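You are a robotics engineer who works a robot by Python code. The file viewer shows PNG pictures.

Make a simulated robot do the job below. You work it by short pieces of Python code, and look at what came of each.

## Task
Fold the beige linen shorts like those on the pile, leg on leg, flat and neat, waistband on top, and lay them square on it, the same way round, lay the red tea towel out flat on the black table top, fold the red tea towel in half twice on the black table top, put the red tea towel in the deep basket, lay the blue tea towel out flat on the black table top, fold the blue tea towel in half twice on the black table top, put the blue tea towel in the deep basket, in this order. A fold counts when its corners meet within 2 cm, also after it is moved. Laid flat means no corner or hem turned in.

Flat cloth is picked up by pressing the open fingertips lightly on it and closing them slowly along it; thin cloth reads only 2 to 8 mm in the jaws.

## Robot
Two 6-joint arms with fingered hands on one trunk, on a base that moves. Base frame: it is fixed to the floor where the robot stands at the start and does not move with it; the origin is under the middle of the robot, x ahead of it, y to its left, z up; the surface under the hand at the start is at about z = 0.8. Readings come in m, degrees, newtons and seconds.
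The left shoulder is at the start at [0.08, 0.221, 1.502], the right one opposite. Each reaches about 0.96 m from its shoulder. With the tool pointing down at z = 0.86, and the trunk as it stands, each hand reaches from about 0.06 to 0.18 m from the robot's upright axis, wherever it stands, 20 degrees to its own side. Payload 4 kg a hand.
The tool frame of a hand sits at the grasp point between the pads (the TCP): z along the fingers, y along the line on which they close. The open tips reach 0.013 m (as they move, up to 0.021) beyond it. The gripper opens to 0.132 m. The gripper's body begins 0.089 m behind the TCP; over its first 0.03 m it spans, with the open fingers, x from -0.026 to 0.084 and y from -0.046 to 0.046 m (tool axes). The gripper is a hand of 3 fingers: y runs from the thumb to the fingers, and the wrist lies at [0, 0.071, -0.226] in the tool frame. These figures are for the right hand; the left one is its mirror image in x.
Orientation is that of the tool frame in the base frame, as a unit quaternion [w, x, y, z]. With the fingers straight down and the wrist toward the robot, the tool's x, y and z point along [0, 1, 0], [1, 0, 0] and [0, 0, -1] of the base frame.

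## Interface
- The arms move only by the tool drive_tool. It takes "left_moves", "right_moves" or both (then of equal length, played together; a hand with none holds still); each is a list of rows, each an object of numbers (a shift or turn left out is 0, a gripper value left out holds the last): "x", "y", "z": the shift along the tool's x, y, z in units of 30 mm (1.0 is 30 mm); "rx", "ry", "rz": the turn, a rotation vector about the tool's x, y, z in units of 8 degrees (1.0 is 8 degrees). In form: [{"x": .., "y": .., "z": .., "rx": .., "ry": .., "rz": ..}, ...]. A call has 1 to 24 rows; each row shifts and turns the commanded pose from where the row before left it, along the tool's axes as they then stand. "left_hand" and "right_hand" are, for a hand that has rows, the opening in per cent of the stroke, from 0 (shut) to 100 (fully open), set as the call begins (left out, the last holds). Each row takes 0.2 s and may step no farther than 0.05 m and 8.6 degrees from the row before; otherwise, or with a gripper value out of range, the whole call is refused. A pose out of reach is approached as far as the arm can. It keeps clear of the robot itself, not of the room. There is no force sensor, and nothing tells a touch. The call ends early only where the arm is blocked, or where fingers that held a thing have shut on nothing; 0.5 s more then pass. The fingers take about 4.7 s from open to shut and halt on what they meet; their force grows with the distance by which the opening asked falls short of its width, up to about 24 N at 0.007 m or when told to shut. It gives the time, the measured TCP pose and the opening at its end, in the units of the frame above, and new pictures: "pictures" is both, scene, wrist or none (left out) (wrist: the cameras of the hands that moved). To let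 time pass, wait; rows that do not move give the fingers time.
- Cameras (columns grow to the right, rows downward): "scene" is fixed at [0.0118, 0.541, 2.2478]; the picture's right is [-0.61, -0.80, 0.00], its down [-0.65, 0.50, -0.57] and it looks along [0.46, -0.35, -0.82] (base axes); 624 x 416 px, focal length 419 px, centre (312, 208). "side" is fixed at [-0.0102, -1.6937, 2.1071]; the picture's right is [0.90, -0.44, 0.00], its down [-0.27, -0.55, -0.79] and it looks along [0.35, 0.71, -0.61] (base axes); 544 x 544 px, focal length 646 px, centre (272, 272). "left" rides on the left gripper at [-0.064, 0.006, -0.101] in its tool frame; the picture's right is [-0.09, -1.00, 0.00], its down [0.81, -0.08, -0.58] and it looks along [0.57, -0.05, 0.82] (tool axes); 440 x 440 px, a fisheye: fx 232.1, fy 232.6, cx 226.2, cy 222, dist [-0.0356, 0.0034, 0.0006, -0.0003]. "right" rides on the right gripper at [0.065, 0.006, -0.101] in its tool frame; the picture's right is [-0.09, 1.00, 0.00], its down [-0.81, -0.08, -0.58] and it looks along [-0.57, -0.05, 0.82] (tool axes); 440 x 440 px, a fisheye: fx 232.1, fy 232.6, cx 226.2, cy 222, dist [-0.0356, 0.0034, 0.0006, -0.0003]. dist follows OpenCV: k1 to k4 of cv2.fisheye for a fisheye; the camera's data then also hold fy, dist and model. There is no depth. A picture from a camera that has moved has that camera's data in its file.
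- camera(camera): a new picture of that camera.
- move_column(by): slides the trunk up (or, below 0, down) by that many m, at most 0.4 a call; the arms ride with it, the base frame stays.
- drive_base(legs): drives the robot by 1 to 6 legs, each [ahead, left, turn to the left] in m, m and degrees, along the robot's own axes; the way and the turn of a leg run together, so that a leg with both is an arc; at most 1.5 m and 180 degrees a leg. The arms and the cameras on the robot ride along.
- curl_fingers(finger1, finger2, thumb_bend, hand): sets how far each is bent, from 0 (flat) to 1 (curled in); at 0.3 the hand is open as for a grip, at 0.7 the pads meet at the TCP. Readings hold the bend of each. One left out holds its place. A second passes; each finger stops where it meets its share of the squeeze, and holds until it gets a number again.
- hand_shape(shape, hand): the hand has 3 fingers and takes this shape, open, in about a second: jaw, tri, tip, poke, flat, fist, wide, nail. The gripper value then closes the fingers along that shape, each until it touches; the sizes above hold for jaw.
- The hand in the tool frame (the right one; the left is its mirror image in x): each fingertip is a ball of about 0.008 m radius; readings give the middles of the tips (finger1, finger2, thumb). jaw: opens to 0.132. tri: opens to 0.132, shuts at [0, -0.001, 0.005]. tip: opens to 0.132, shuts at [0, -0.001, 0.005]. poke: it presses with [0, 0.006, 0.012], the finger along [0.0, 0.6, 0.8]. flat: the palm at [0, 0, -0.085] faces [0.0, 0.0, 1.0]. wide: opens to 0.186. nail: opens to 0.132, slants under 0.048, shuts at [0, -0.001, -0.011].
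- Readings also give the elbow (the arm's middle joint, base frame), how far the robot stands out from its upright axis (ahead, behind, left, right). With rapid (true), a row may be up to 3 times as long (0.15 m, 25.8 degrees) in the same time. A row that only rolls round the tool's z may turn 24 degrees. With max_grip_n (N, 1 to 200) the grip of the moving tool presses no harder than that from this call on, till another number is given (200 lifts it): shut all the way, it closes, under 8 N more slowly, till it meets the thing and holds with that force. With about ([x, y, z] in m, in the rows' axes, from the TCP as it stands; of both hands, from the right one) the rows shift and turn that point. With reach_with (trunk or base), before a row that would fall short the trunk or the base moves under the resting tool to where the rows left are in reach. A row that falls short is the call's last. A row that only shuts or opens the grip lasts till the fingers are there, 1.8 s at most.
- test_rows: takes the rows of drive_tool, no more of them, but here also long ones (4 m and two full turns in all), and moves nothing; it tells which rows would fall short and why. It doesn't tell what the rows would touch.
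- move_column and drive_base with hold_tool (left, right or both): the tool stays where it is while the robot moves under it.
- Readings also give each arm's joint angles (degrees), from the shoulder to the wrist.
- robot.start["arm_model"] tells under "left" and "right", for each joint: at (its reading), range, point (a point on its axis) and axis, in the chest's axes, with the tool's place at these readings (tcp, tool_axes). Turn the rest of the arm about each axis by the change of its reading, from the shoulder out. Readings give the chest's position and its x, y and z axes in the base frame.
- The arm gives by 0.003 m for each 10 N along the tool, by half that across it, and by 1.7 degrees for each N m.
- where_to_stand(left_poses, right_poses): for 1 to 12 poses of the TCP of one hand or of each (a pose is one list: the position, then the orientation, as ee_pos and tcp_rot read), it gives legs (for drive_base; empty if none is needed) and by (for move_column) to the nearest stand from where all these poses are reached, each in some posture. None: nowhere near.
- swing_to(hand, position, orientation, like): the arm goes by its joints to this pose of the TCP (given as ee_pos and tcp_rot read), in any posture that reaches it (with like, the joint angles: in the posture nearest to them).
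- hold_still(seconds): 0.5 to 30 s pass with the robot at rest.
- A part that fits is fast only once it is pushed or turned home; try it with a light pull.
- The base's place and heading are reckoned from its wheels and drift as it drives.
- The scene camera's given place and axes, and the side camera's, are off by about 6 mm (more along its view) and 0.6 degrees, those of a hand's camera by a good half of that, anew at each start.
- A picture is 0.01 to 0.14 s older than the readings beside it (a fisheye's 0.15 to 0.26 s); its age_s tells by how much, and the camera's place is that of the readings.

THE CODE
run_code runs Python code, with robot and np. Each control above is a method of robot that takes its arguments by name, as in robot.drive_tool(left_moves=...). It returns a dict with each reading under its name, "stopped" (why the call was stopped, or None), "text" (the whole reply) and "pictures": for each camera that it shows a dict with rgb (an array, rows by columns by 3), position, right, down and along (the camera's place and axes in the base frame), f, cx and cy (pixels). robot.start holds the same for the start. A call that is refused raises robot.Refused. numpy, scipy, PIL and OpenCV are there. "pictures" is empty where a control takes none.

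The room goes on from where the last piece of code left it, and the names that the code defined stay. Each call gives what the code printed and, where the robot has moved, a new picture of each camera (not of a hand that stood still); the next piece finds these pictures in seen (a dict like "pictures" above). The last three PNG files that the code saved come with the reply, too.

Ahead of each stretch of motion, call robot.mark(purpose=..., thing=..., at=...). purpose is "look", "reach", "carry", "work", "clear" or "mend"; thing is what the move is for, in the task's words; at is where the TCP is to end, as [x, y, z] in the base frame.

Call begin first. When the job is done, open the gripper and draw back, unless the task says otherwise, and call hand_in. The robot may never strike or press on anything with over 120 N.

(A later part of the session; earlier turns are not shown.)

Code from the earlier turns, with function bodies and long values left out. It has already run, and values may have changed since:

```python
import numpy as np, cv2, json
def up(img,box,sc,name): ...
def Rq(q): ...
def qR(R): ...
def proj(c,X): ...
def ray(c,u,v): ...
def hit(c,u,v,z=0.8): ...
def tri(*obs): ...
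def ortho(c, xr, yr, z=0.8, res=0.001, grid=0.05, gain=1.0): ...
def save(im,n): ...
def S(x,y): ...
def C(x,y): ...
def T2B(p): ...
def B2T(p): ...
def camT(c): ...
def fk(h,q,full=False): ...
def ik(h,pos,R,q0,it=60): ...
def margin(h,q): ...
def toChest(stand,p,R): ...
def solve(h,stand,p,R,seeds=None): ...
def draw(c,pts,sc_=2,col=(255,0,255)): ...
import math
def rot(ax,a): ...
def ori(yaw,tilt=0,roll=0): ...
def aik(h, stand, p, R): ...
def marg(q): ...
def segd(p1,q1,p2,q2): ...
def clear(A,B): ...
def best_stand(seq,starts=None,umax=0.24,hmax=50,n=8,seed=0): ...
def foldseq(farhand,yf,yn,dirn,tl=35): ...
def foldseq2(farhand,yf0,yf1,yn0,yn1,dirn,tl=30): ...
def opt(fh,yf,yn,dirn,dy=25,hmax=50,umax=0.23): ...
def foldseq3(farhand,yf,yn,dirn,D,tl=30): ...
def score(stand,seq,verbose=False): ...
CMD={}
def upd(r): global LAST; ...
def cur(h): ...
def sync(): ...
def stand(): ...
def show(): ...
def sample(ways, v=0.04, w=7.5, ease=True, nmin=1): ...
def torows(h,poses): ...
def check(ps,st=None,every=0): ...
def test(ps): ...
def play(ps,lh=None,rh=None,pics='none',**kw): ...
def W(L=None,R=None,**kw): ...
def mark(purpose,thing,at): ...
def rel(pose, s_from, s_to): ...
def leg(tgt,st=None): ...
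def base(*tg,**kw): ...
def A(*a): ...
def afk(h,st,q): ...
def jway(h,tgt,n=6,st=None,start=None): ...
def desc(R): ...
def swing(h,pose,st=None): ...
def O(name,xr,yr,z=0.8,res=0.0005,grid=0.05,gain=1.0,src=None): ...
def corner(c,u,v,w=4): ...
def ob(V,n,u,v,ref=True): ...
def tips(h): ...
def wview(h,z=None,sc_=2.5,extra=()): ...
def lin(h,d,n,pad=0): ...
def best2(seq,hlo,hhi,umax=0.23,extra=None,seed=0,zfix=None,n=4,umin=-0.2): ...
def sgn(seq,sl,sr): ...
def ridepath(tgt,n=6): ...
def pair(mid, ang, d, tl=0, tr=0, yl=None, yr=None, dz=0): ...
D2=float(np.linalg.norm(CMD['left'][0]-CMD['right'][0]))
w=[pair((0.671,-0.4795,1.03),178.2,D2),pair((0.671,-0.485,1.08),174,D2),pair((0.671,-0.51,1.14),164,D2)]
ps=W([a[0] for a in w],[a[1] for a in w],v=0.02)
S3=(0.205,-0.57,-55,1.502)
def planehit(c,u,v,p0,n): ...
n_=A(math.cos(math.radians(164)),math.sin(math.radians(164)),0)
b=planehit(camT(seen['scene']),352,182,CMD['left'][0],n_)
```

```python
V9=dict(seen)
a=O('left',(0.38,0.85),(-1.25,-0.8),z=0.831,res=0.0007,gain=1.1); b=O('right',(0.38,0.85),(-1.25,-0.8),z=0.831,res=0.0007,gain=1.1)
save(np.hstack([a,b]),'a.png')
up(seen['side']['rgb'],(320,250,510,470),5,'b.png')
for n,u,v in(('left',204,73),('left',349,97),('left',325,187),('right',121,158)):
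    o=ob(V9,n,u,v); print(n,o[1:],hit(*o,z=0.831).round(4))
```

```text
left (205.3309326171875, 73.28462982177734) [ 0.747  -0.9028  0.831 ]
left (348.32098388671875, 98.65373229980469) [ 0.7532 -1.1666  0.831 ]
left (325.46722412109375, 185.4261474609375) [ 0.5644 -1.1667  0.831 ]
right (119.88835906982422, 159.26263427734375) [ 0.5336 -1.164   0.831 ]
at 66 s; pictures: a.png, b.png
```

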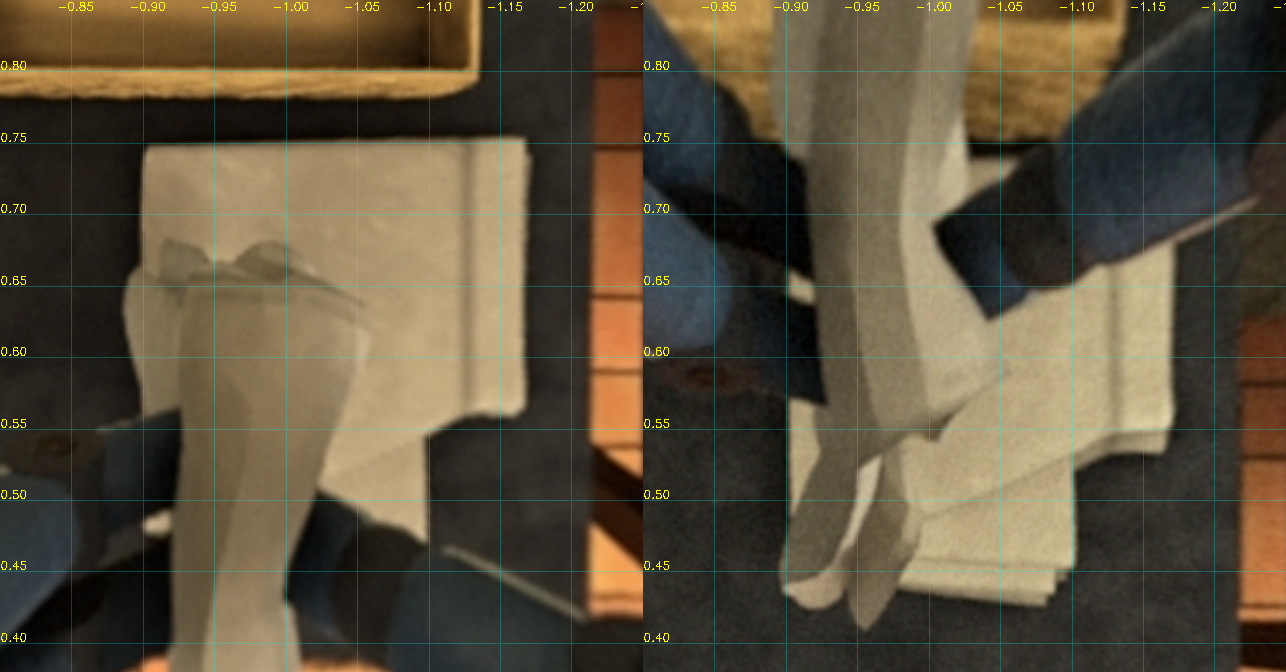

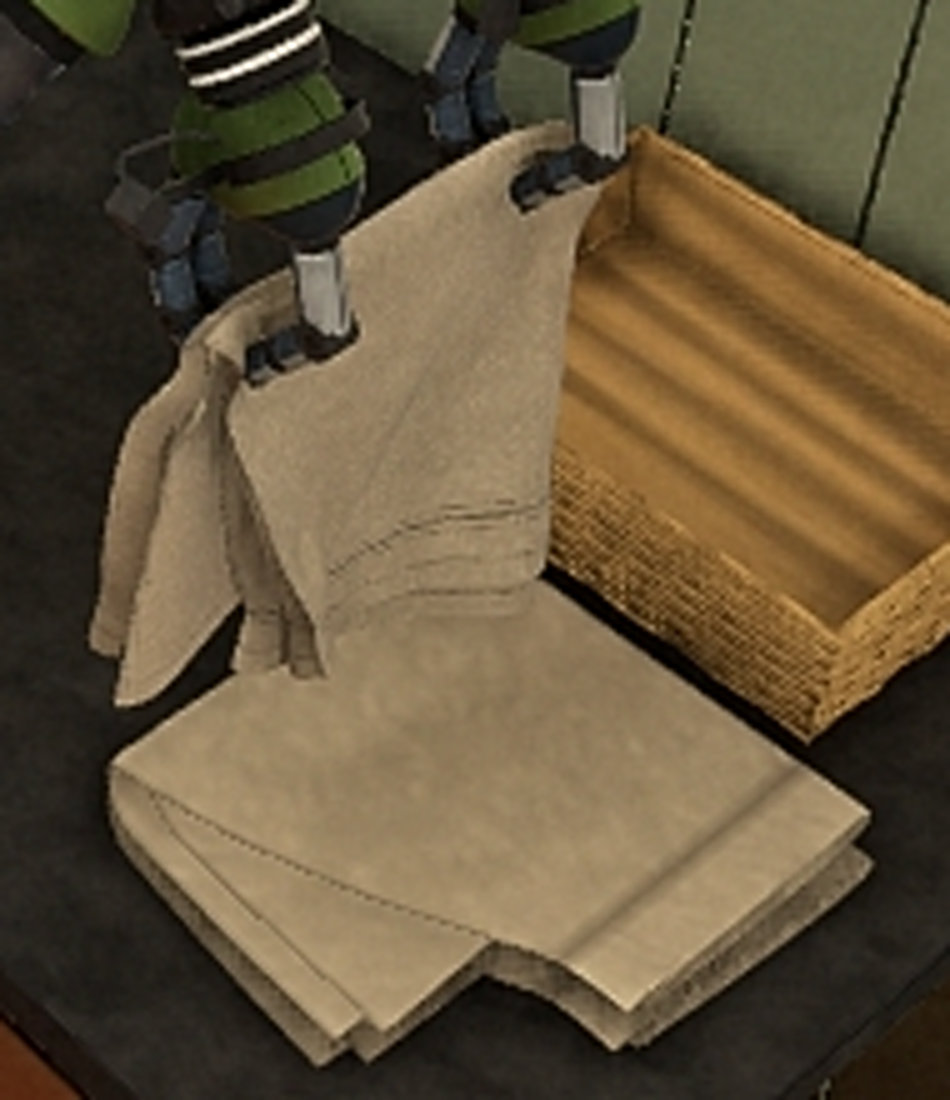

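```python
UM=0.6025
w0=[pair((UM-0.005,-1.08,1.135),91,D2),pair((UM+0.003,-1.195,1.095),91,D2)]
w1=[pair((UM+0.003,-1.19,1.065),91,D2,-3,-3),pair((UM+0.002,-1.135,1.008),91,D2,-10,-8),pair((UM+0.001,-1.08,0.972),91,D2,-17,-13)]
w2=[pair((UM,-1.005,0.905),91,D2,-30,-23),pair((UM,-0.96,0.868),91,D2,-38,-30)]
w=w0+w1+w2
ps=W([a[0] for a in w],[a[1] for a in w],v=0.02); check(ps,every=3); test(ps)
```

```text
0 {'left': [-4.0, 20.0, 111.0, 19.0, -96.0, 157.0], 'right': [-37.0, 17.0, 116.0, -41.0, -113.0, -131.0]} 0.052
3 {'left': [-6.0, 27.0, 100.0, 18.0, -91.0, 157.0], 'right': [-31.0, 21.0, 110.0, -38.0, -108.0, -134.0]} 0.054
6 {'left': [-8.0, 34.0, 86.0, 17.0, -85.0, 157.0], 'right': [-25.0, 25.0, 103.0, -34.0, -103.0, -136.0]} 0.054
9 {'left': [-10.0, 42.0, 71.0, 16.0, -76.0, 157.0], 'right': [-20.0, 29.0, 95.0, -32.0, -97.0, -137.0]} 0.055
12 {'left': [-12.0, 52.0, 49.0, 16.0, -64.0, 155.0], 'right': [-15.0, 32.0, 85.0, -29.0, -89.0, -137.0]} 0.056
15 {'left': [-12.0, 47.0, 48.0, 20.0, -55.0, 151.0], 'right': [-16.0, 28.0, 82.0, -33.0, -81.0, -132.0]} 0.056
18 {'left': [-9.0, 35.0, 62.0, 24.0, -54.0, 148.0], 'right': [-21.0, 22.0, 84.0, -38.0, -78.0, -125.0]} 0.055
21 {'left': [-6.0, 23.0, 74.0, 31.0, -50.0, 141.0], 'right': [-28.0, 16.0, 86.0, -45.0, -77.0, -117.0]} 0.053
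24 {'left': [-2.0, 14.0, 79.0, 44.0, -44.0, 128.0], 'right': [-35.0, 11.0, 85.0, -54.0, -76.0, -106.0]} 0.05
27 {'left': [3.0, 6.0, 79.0, 64.0, -40.0, 107.0], 'right': [-42.0, 9.0, 78.0, -62.0, -78.0, -94.0]} 0.043
30 {'left': [9.0, 1.0, 74.0, 85.0, -42.0, 84.0], 'right': [-50.0, 10.0, 69.0, -70.0, -81.0, -81.0]} 0.033
31 {'left': [10.0, 1.0, 73.0, 88.0, -43.0, 80.0], 'right': [-51.0, 10.0, 67.0, -71.0, -82.0, -79.0]} 0.032
rows 32 margin (2.1, 'right', 0, [-37.0, 17.0, 116.0, -41.0, -113.0, -131.0]) clear (0.032, 31) jump 8 minj4 42
every row is in reach
left fingertips at the last pose, as now bent (base frame): [[0.901, -0.774, 0.859], [0.878, -0.779, 0.858], [0.893, -0.79, 0.872]]
right fingertips at the last pose, as now bent (base frame): [[0.691, -0.823, 0.859], [0.714, -0.817, 0.86], [0.707, -0.837, 0.872]]
at 69 s; pictures: scene, side
```

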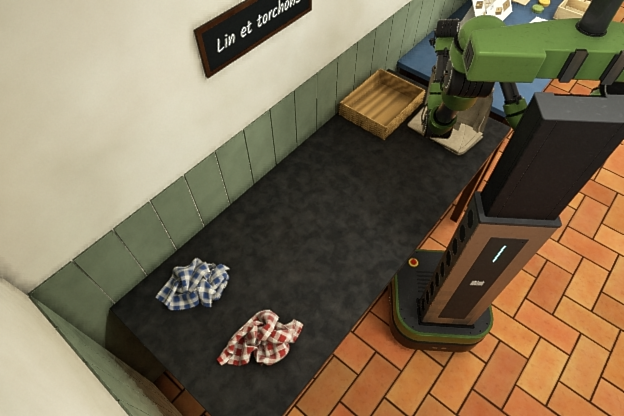

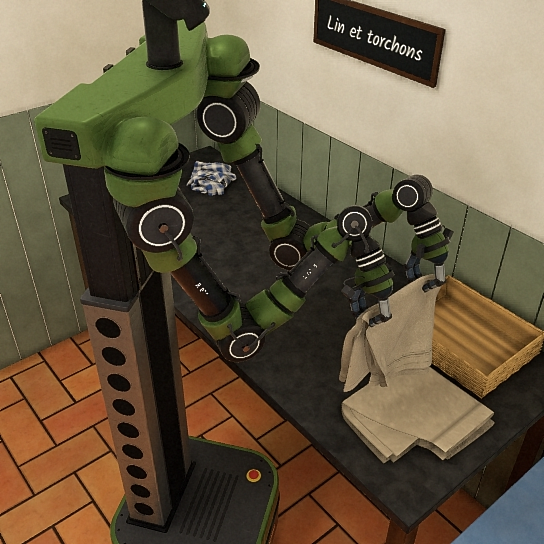

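```python
w=w0+w1
ps=W([a[0] for a in w],[a[1] for a in w],v=0.018)
mark('carry','beige linen shorts',(0.698,-0.95,0.865))
play(ps,pics='wrist'); show()
```

```text
t 75.3 stand [0.205, -0.57, -53.9, 1.502]
left [0.7002, -1.078, 0.9714] (91.2, -16.9, -0.0) cmd-meas [-1.2, -0.3, 0.6] w 0.013 bend [0.7, 0.69, 0.67] q [-4.9, 20.7, 0.0, 76.3, 33.7, -49.1, 138.8]
right [0.5091, -1.0815, 0.9718] (91.0, -13.0, 0.0) cmd-meas [-1.2, -0.2, 0.2] w 0.015 bend [0.69, 0.69, 0.67] q [-29.7, 14.4, 0.0, 86.7, -47.8, -77.3, -114.5]
at 75 s; pictures: scene, right, left, side
```

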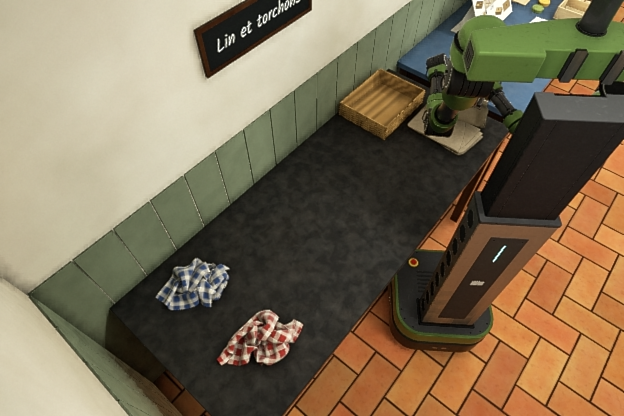

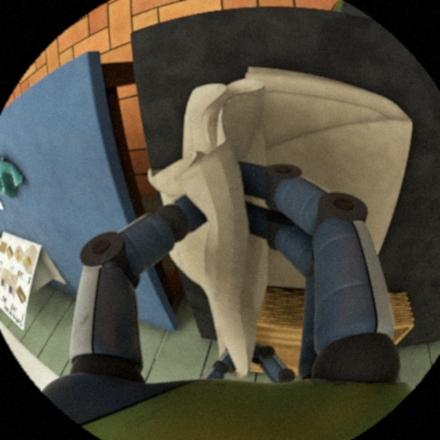

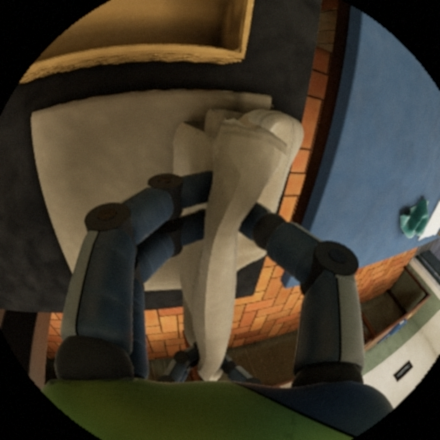

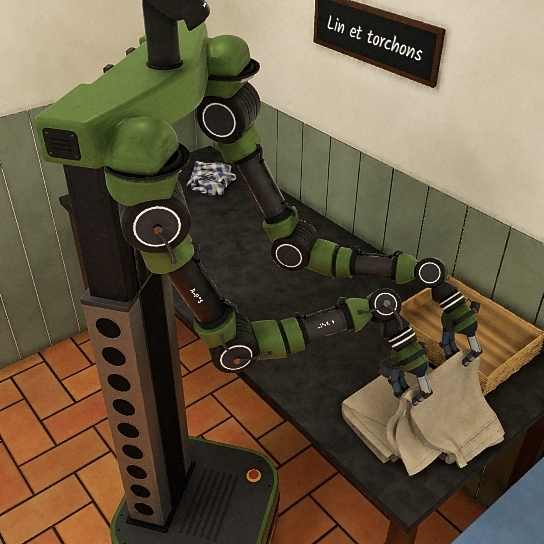

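```python
up(seen['side']['rgb'],(330,310,520,480),6,'b.png')
a=O('left',(0.38,0.85),(-1.25,-0.8),z=0.836,res=0.0007,gain=1.1); b=O('right',(0.38,0.85),(-1.25,-0.8),z=0.836,res=0.0007,gain=1.1)
save(np.hstack([a,b]),'a.png')
```

```text
at 75 s; pictures: b.png, a.png
```

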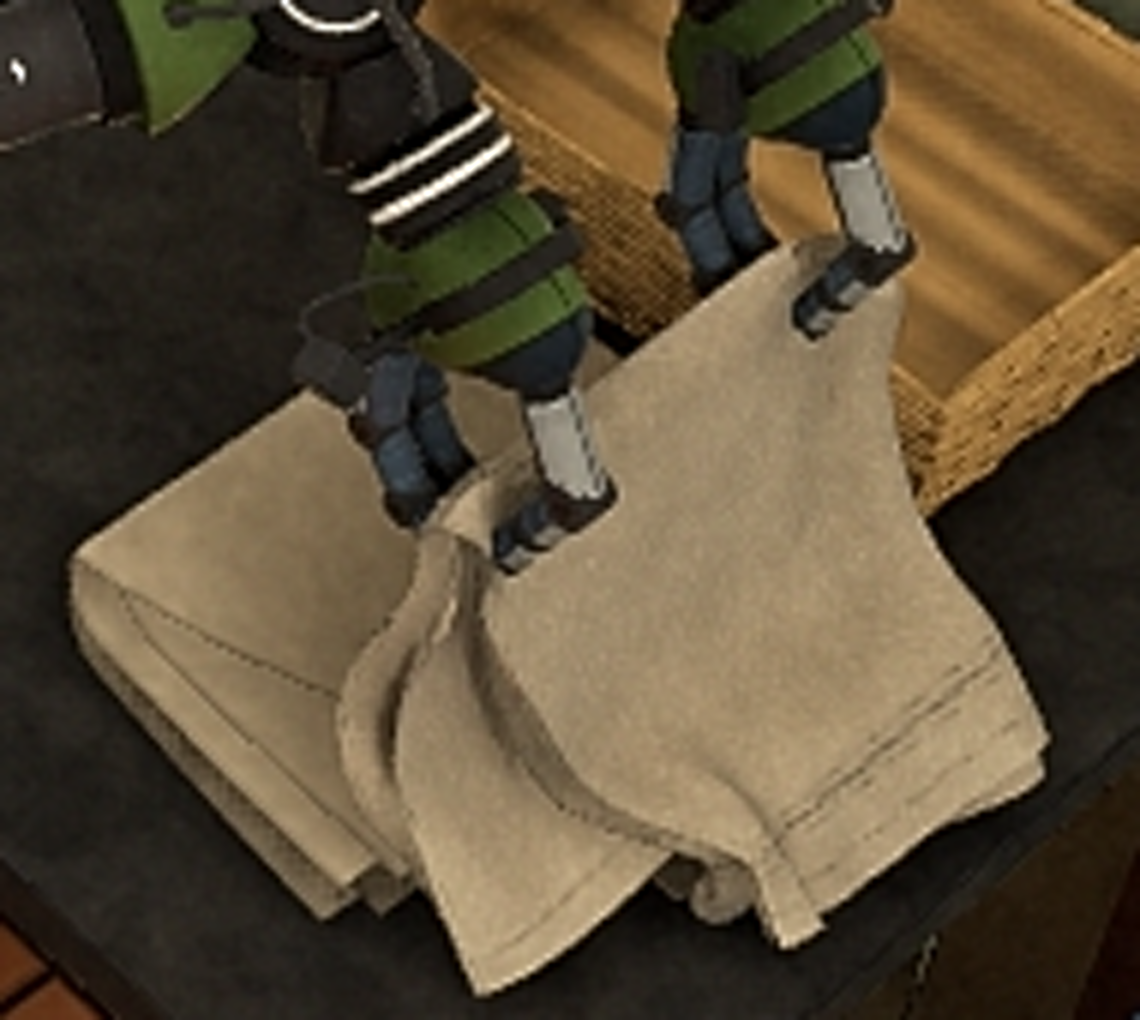

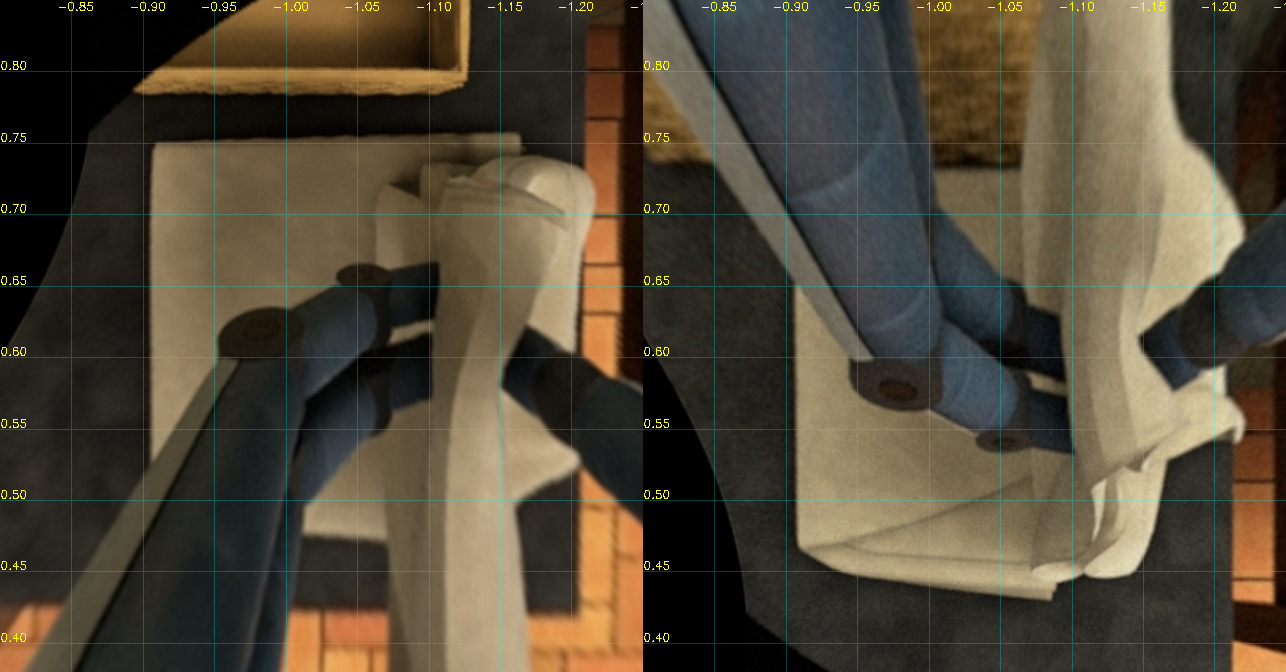

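```python
w=[pair((UM+0.006,-1.005,0.905),91,D2,-30,-23),pair((UM+0.006,-0.96,0.870),91,D2,-38,-30)]
ps=W([a[0] for a in w],[a[1] for a in w],v=0.015); check(ps)
play(ps,pics='wrist'); show()
```

```text
rows 13 margin (32.9, 'right', 12, [-51.0, 11.0, 66.0, -71.0, -82.0, -79.0]) clear (0.03, 12) jump 6 minj4 66
t 81.6 stand [0.205, -0.57, -53.9, 1.502]
left [0.7049, -0.9584, 0.8693] (90.9, -37.9, 0.1) cmd-meas [-0.9, 0.0, 0.7] w 0.013 bend [0.7, 0.7, 0.67] q [10.2, 2.3, 0.0, 72.9, 88.0, -44.2, 81.0]
right [0.5143, -0.9613, 0.8698] (91.2, -30.0, 0.0) cmd-meas [-1.3, -0.3, 0.2] w 0.0146 bend [0.69, 0.69, 0.67] q [-51.1, 11.3, 0.0, 66.1, -71.3, -82.1, -79.3]
at 82 s; pictures: scene, right, left, side
```

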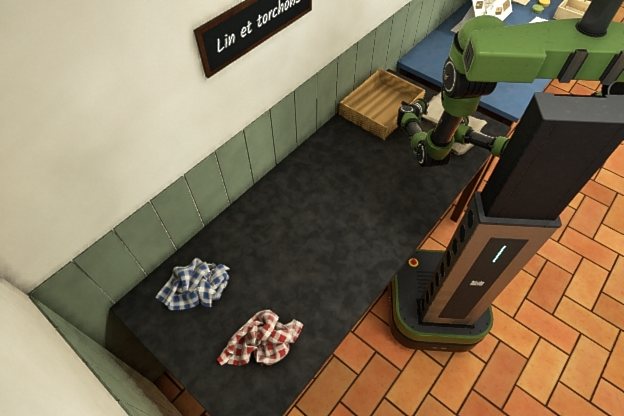

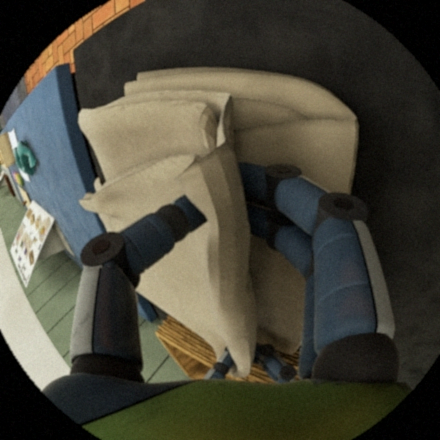

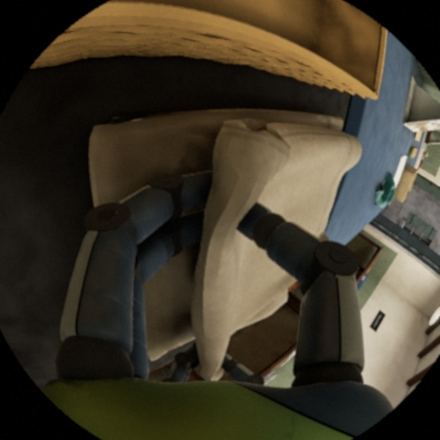

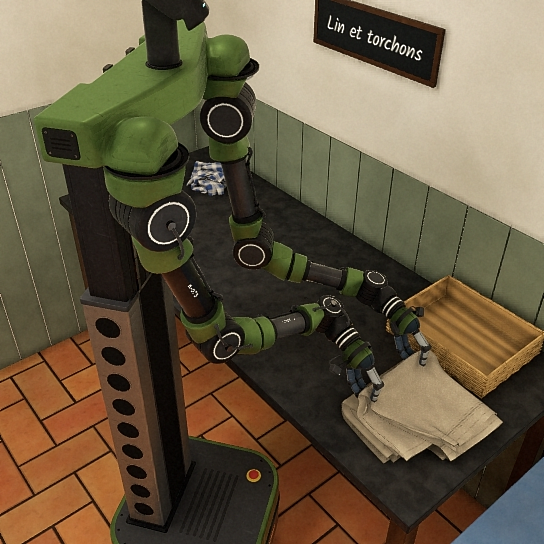

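```python
up(seen['side']['rgb'],(330,310,520,480),6,'b.png')
a=O('left',(0.38,0.85),(-1.25,-0.8),z=0.838,res=0.0007,gain=1.1); b=O('right',(0.38,0.85),(-1.25,-0.8),z=0.838,res=0.0007,gain=1.1)
save(np.hstack([a,b]),'a.png')
save(O('side',(0.38,0.8),(-1.25,-0.8),z=0.838,res=0.0005),'c.png')
```

```text
at 82 s; pictures: b.png, a.png, c.png
```

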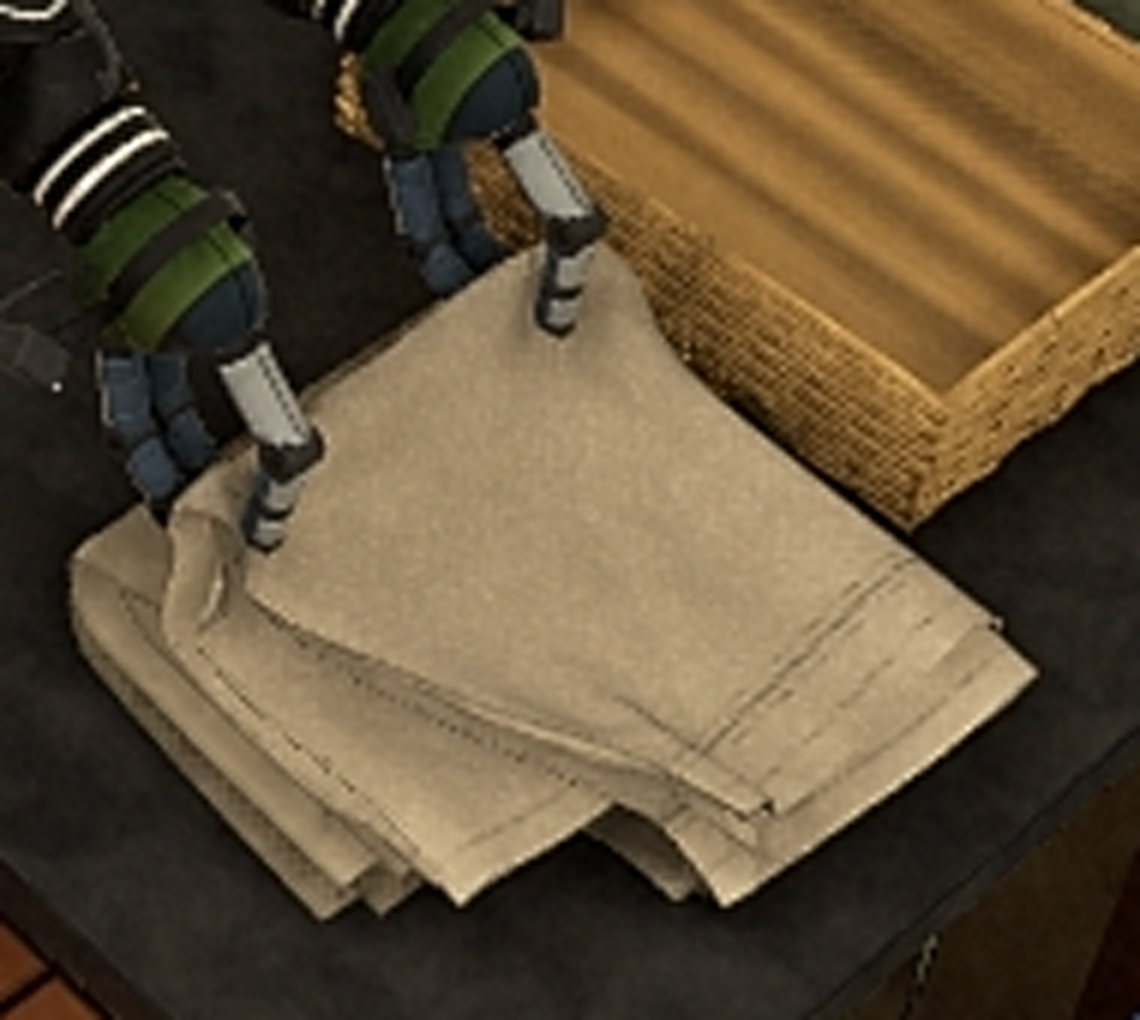

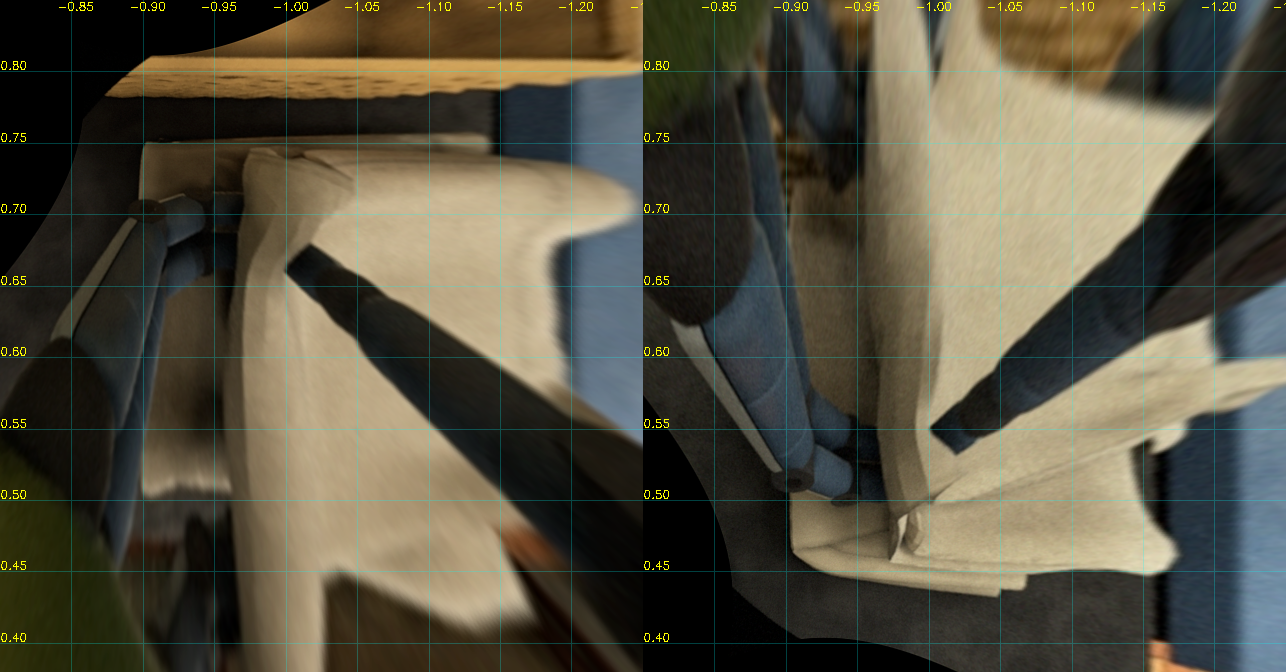

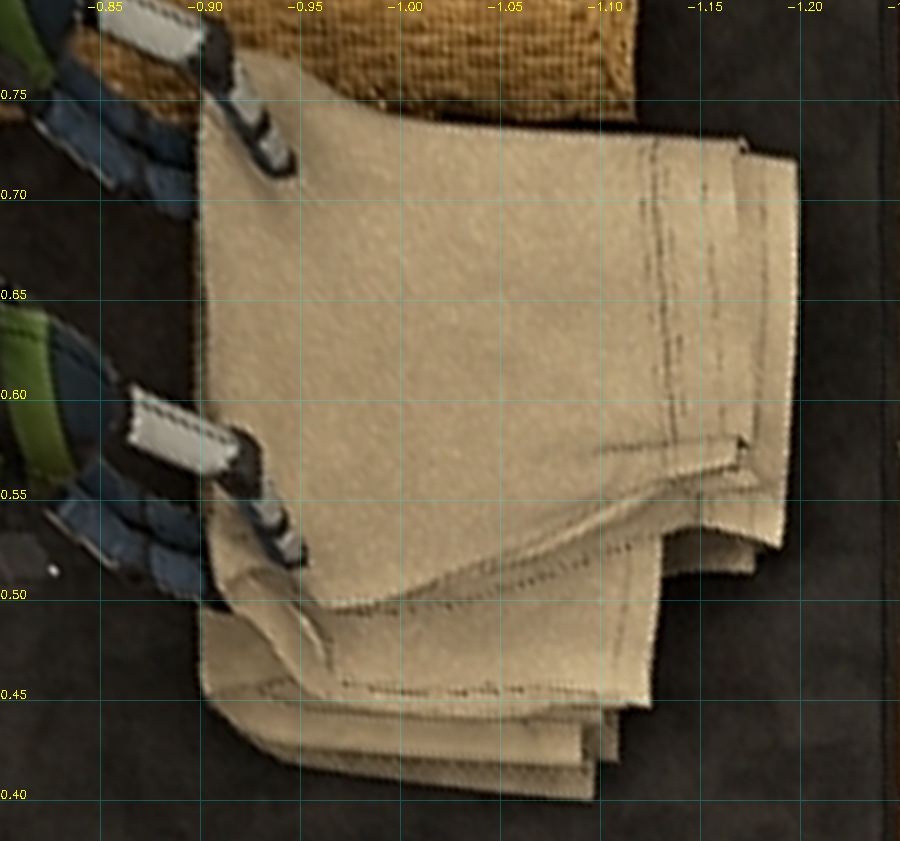

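```python
w=[pair((UM+0.005,-0.929,0.858),91,D2,-42,-36)]
ps=W([a[0] for a in w],[a[1] for a in w],v=0.007); check(ps)
play(ps,pics='wrist'); show()
save(ortho(camT(robot.camera(camera='side')['pictures']['side']),(0.38,0.8),(-1.25,-0.8),z=0.838,res=0.0005),'c.png')
```

```text
rows 7 margin (27.5, 'right', 6, [-57.0, 13.0, 58.0, -76.0, -87.0, -71.0]) clear (0.02, 6) jump 2 minj4 58
t 86.7 stand [0.205, -0.57, -53.9, 1.502]
left [0.7038, -0.9272, 0.8579] (91.0, -41.7, 0.1) cmd-meas [-0.8, -0.2, 0.1] w 0.013 bend [0.7, 0.7, 0.67] q [14.8, -0.4, 0.0, 71.4, 95.4, -49.7, 72.1]
right [0.5128, -0.9306, 0.8582] (91.2, -35.7, 0.1) cmd-meas [-0.9, -0.1, -0.2] w 0.0146 bend [0.69, 0.69, 0.67] q [-57.1, 13.3, 0.0, 58.0, -75.9, -87.4, -71.5]
at 87 s; pictures: scene, right, left, side, c.png
```

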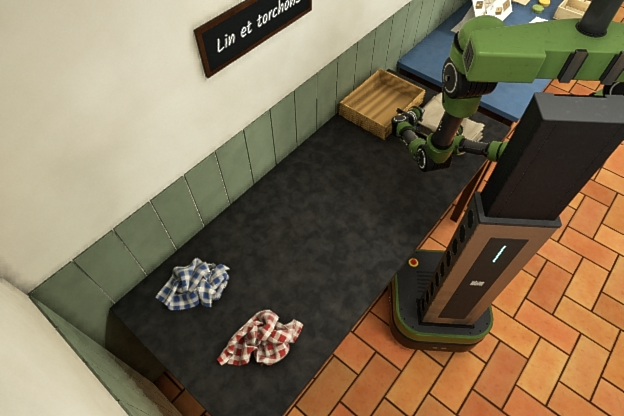

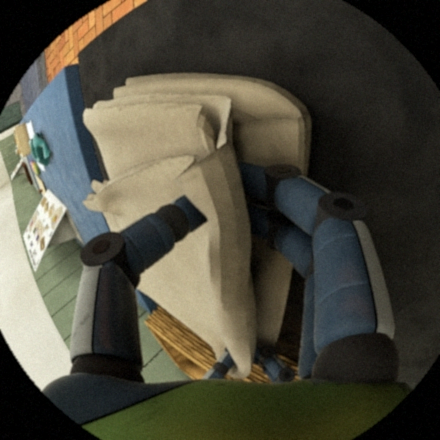

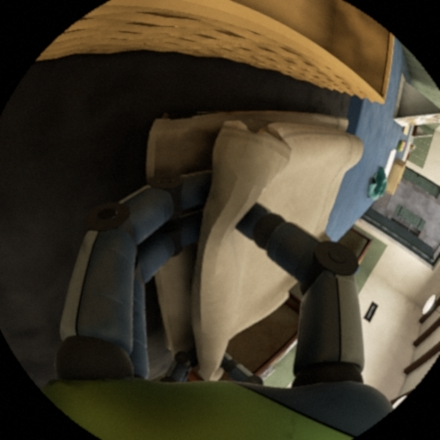

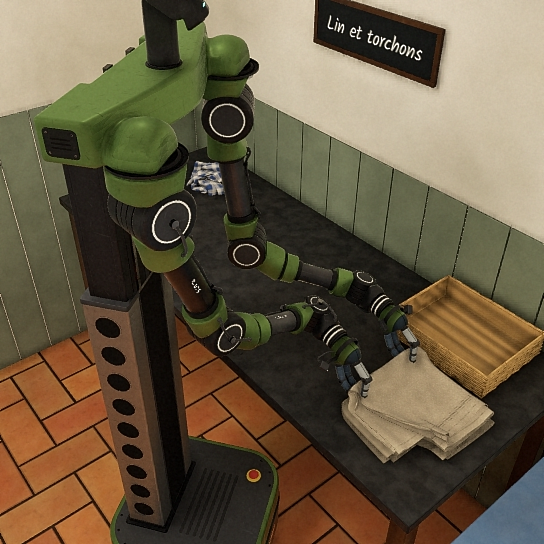

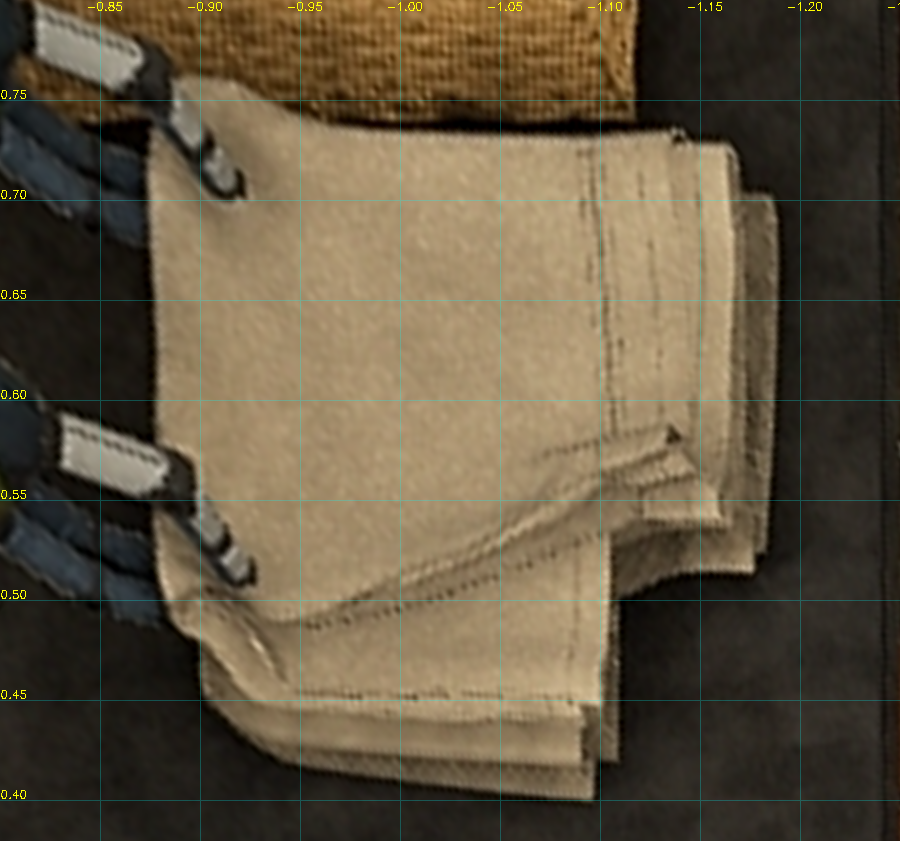

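```python
mark('clear','beige linen shorts',(0.68,-0.82,0.93))
w=[pair((UM+0.005,-0.925,0.867),91,D2,-42,-36)]
ps=W([a[0] for a in w],[a[1] for a in w],v=0.002,ease=False); print(len(ps['left']))
play(ps,lh=33,rh=33)
w=[pair((UM+0.003,-0.895,0.874),91,D2,-36,-30),pair((UM,-0.865,0.89),91,D2,-25,-20),pair((UM,-0.86,0.94),91,D2,-10,-8)]
ps=W([a[0] for a in w],[a[1] for a in w],v=0.012); m=check(ps)
if m[0]>3 and m[1]>0: play(ps,pics='wrist')
show()
```

```text
5
rows 12 margin (19.1, 'right', 11, [-55.0, 7.0, 92.0, -48.0, -96.0, -97.0]) clear (0.01, 5) jump 9 minj4 62
t 92.1 stand [0.205, -0.57, -53.9, 1.502]
left [0.6987, -0.8579, 0.9399] (91.0, -9.9, -0.1) cmd-meas [-0.7, -0.5, 0.1] w 0.0435 bend [0.57, 0.57, 0.57] q [11.2, -3.3, 0.0, 103.8, 37.2, -66.1, 128.8]
right [0.5067, -0.862, 0.9396] (90.7, -8.3, 0.0) cmd-meas [0.3, 0.3, 0.4] w 0.0445 bend [0.57, 0.57, 0.57] q [-54.8, 7.5, 0.0, 91.8, -48.7, -96.2, -96.8]
at 92 s; pictures: scene, right, left, side
```

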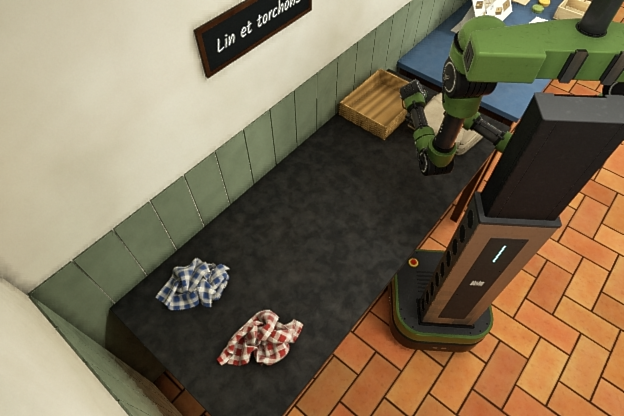

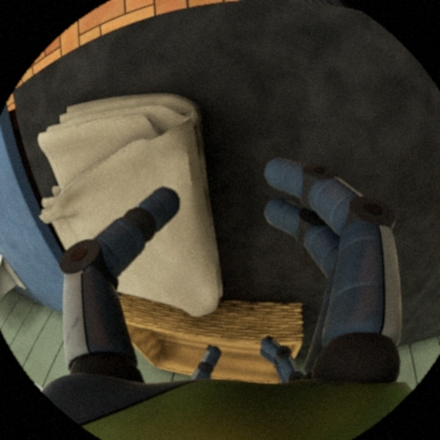

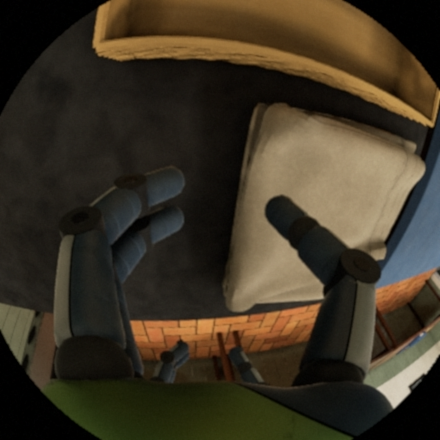

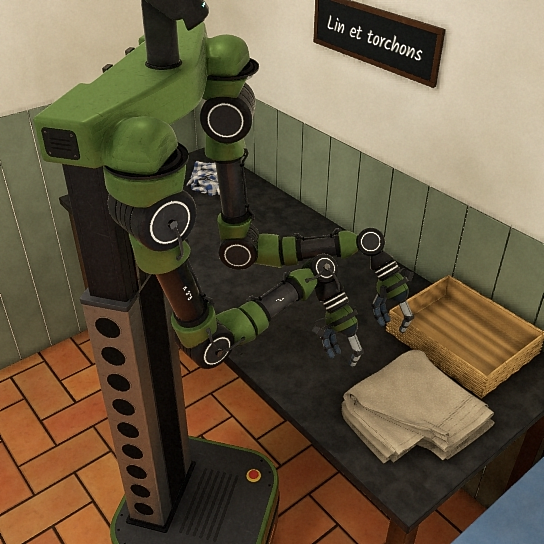

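```python
V10=dict(seen)
up(seen['side']['rgb'],(330,320,520,480),6,'b.png')
a=O('left',(0.38,0.85),(-1.25,-0.8),z=0.84,res=0.0007,gain=1.1); b=O('right',(0.38,0.85),(-1.25,-0.8),z=0.84,res=0.0007,gain=1.1)
save(np.hstack([a,b]),'a.png')
save(O('side',(0.38,0.8),(-1.25,-0.8),z=0.838,res=0.0005),'c.png')
```

```text
at 92 s; pictures: b.png, a.png, c.png
```

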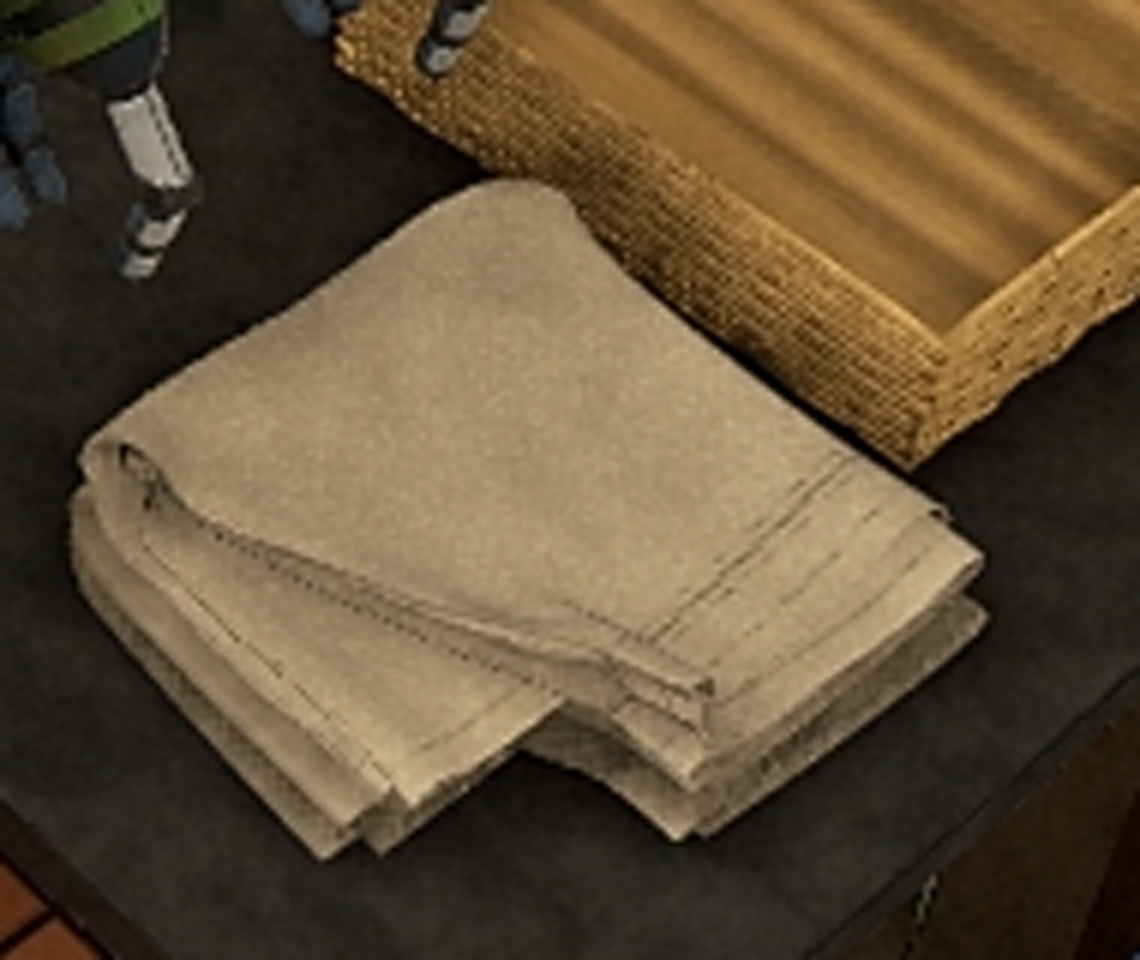

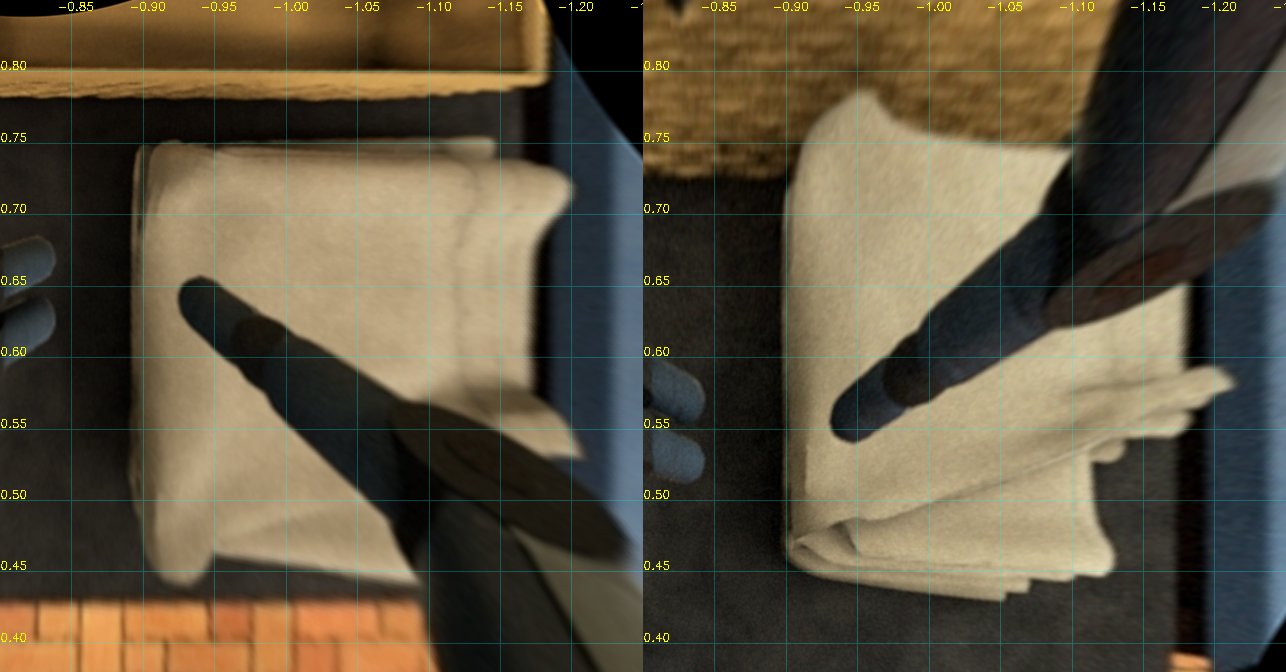

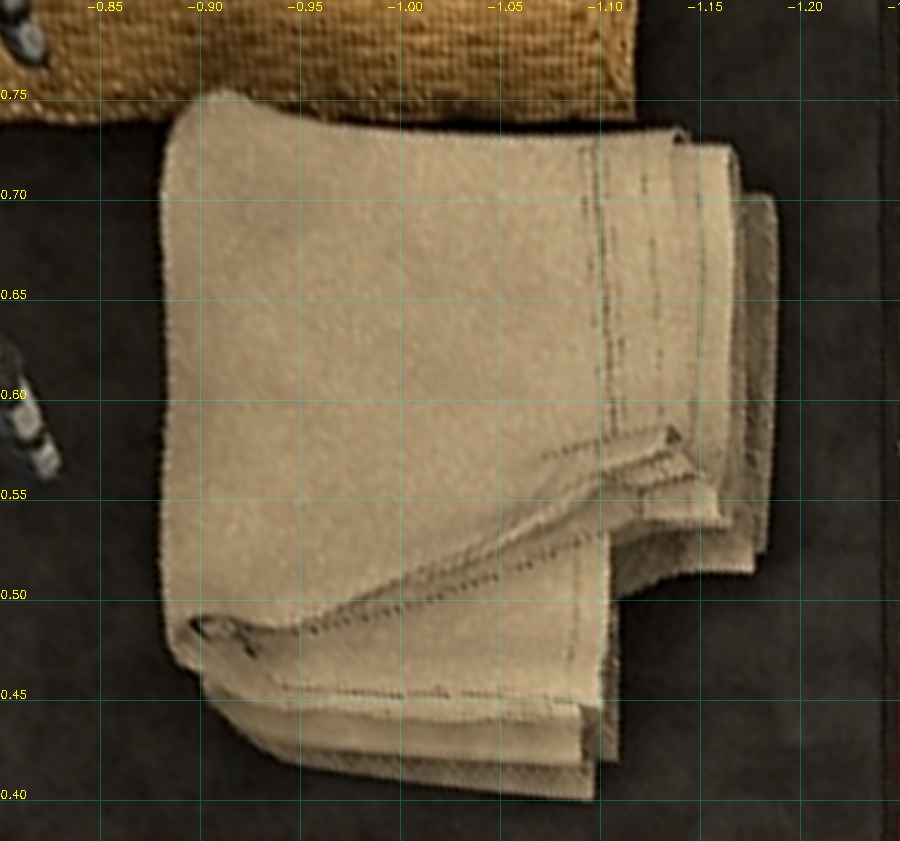

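```python
up(seen['right']['rgb'],(20,80,220,250),6,'a.png')
up(seen['side']['rgb'],(415,405,495,465),14,'b.png')
up(seen['left']['rgb'],(215,90,440,320),5,'c.png')
```

```text
at 92 s; pictures: a.png, b.png, c.png
```

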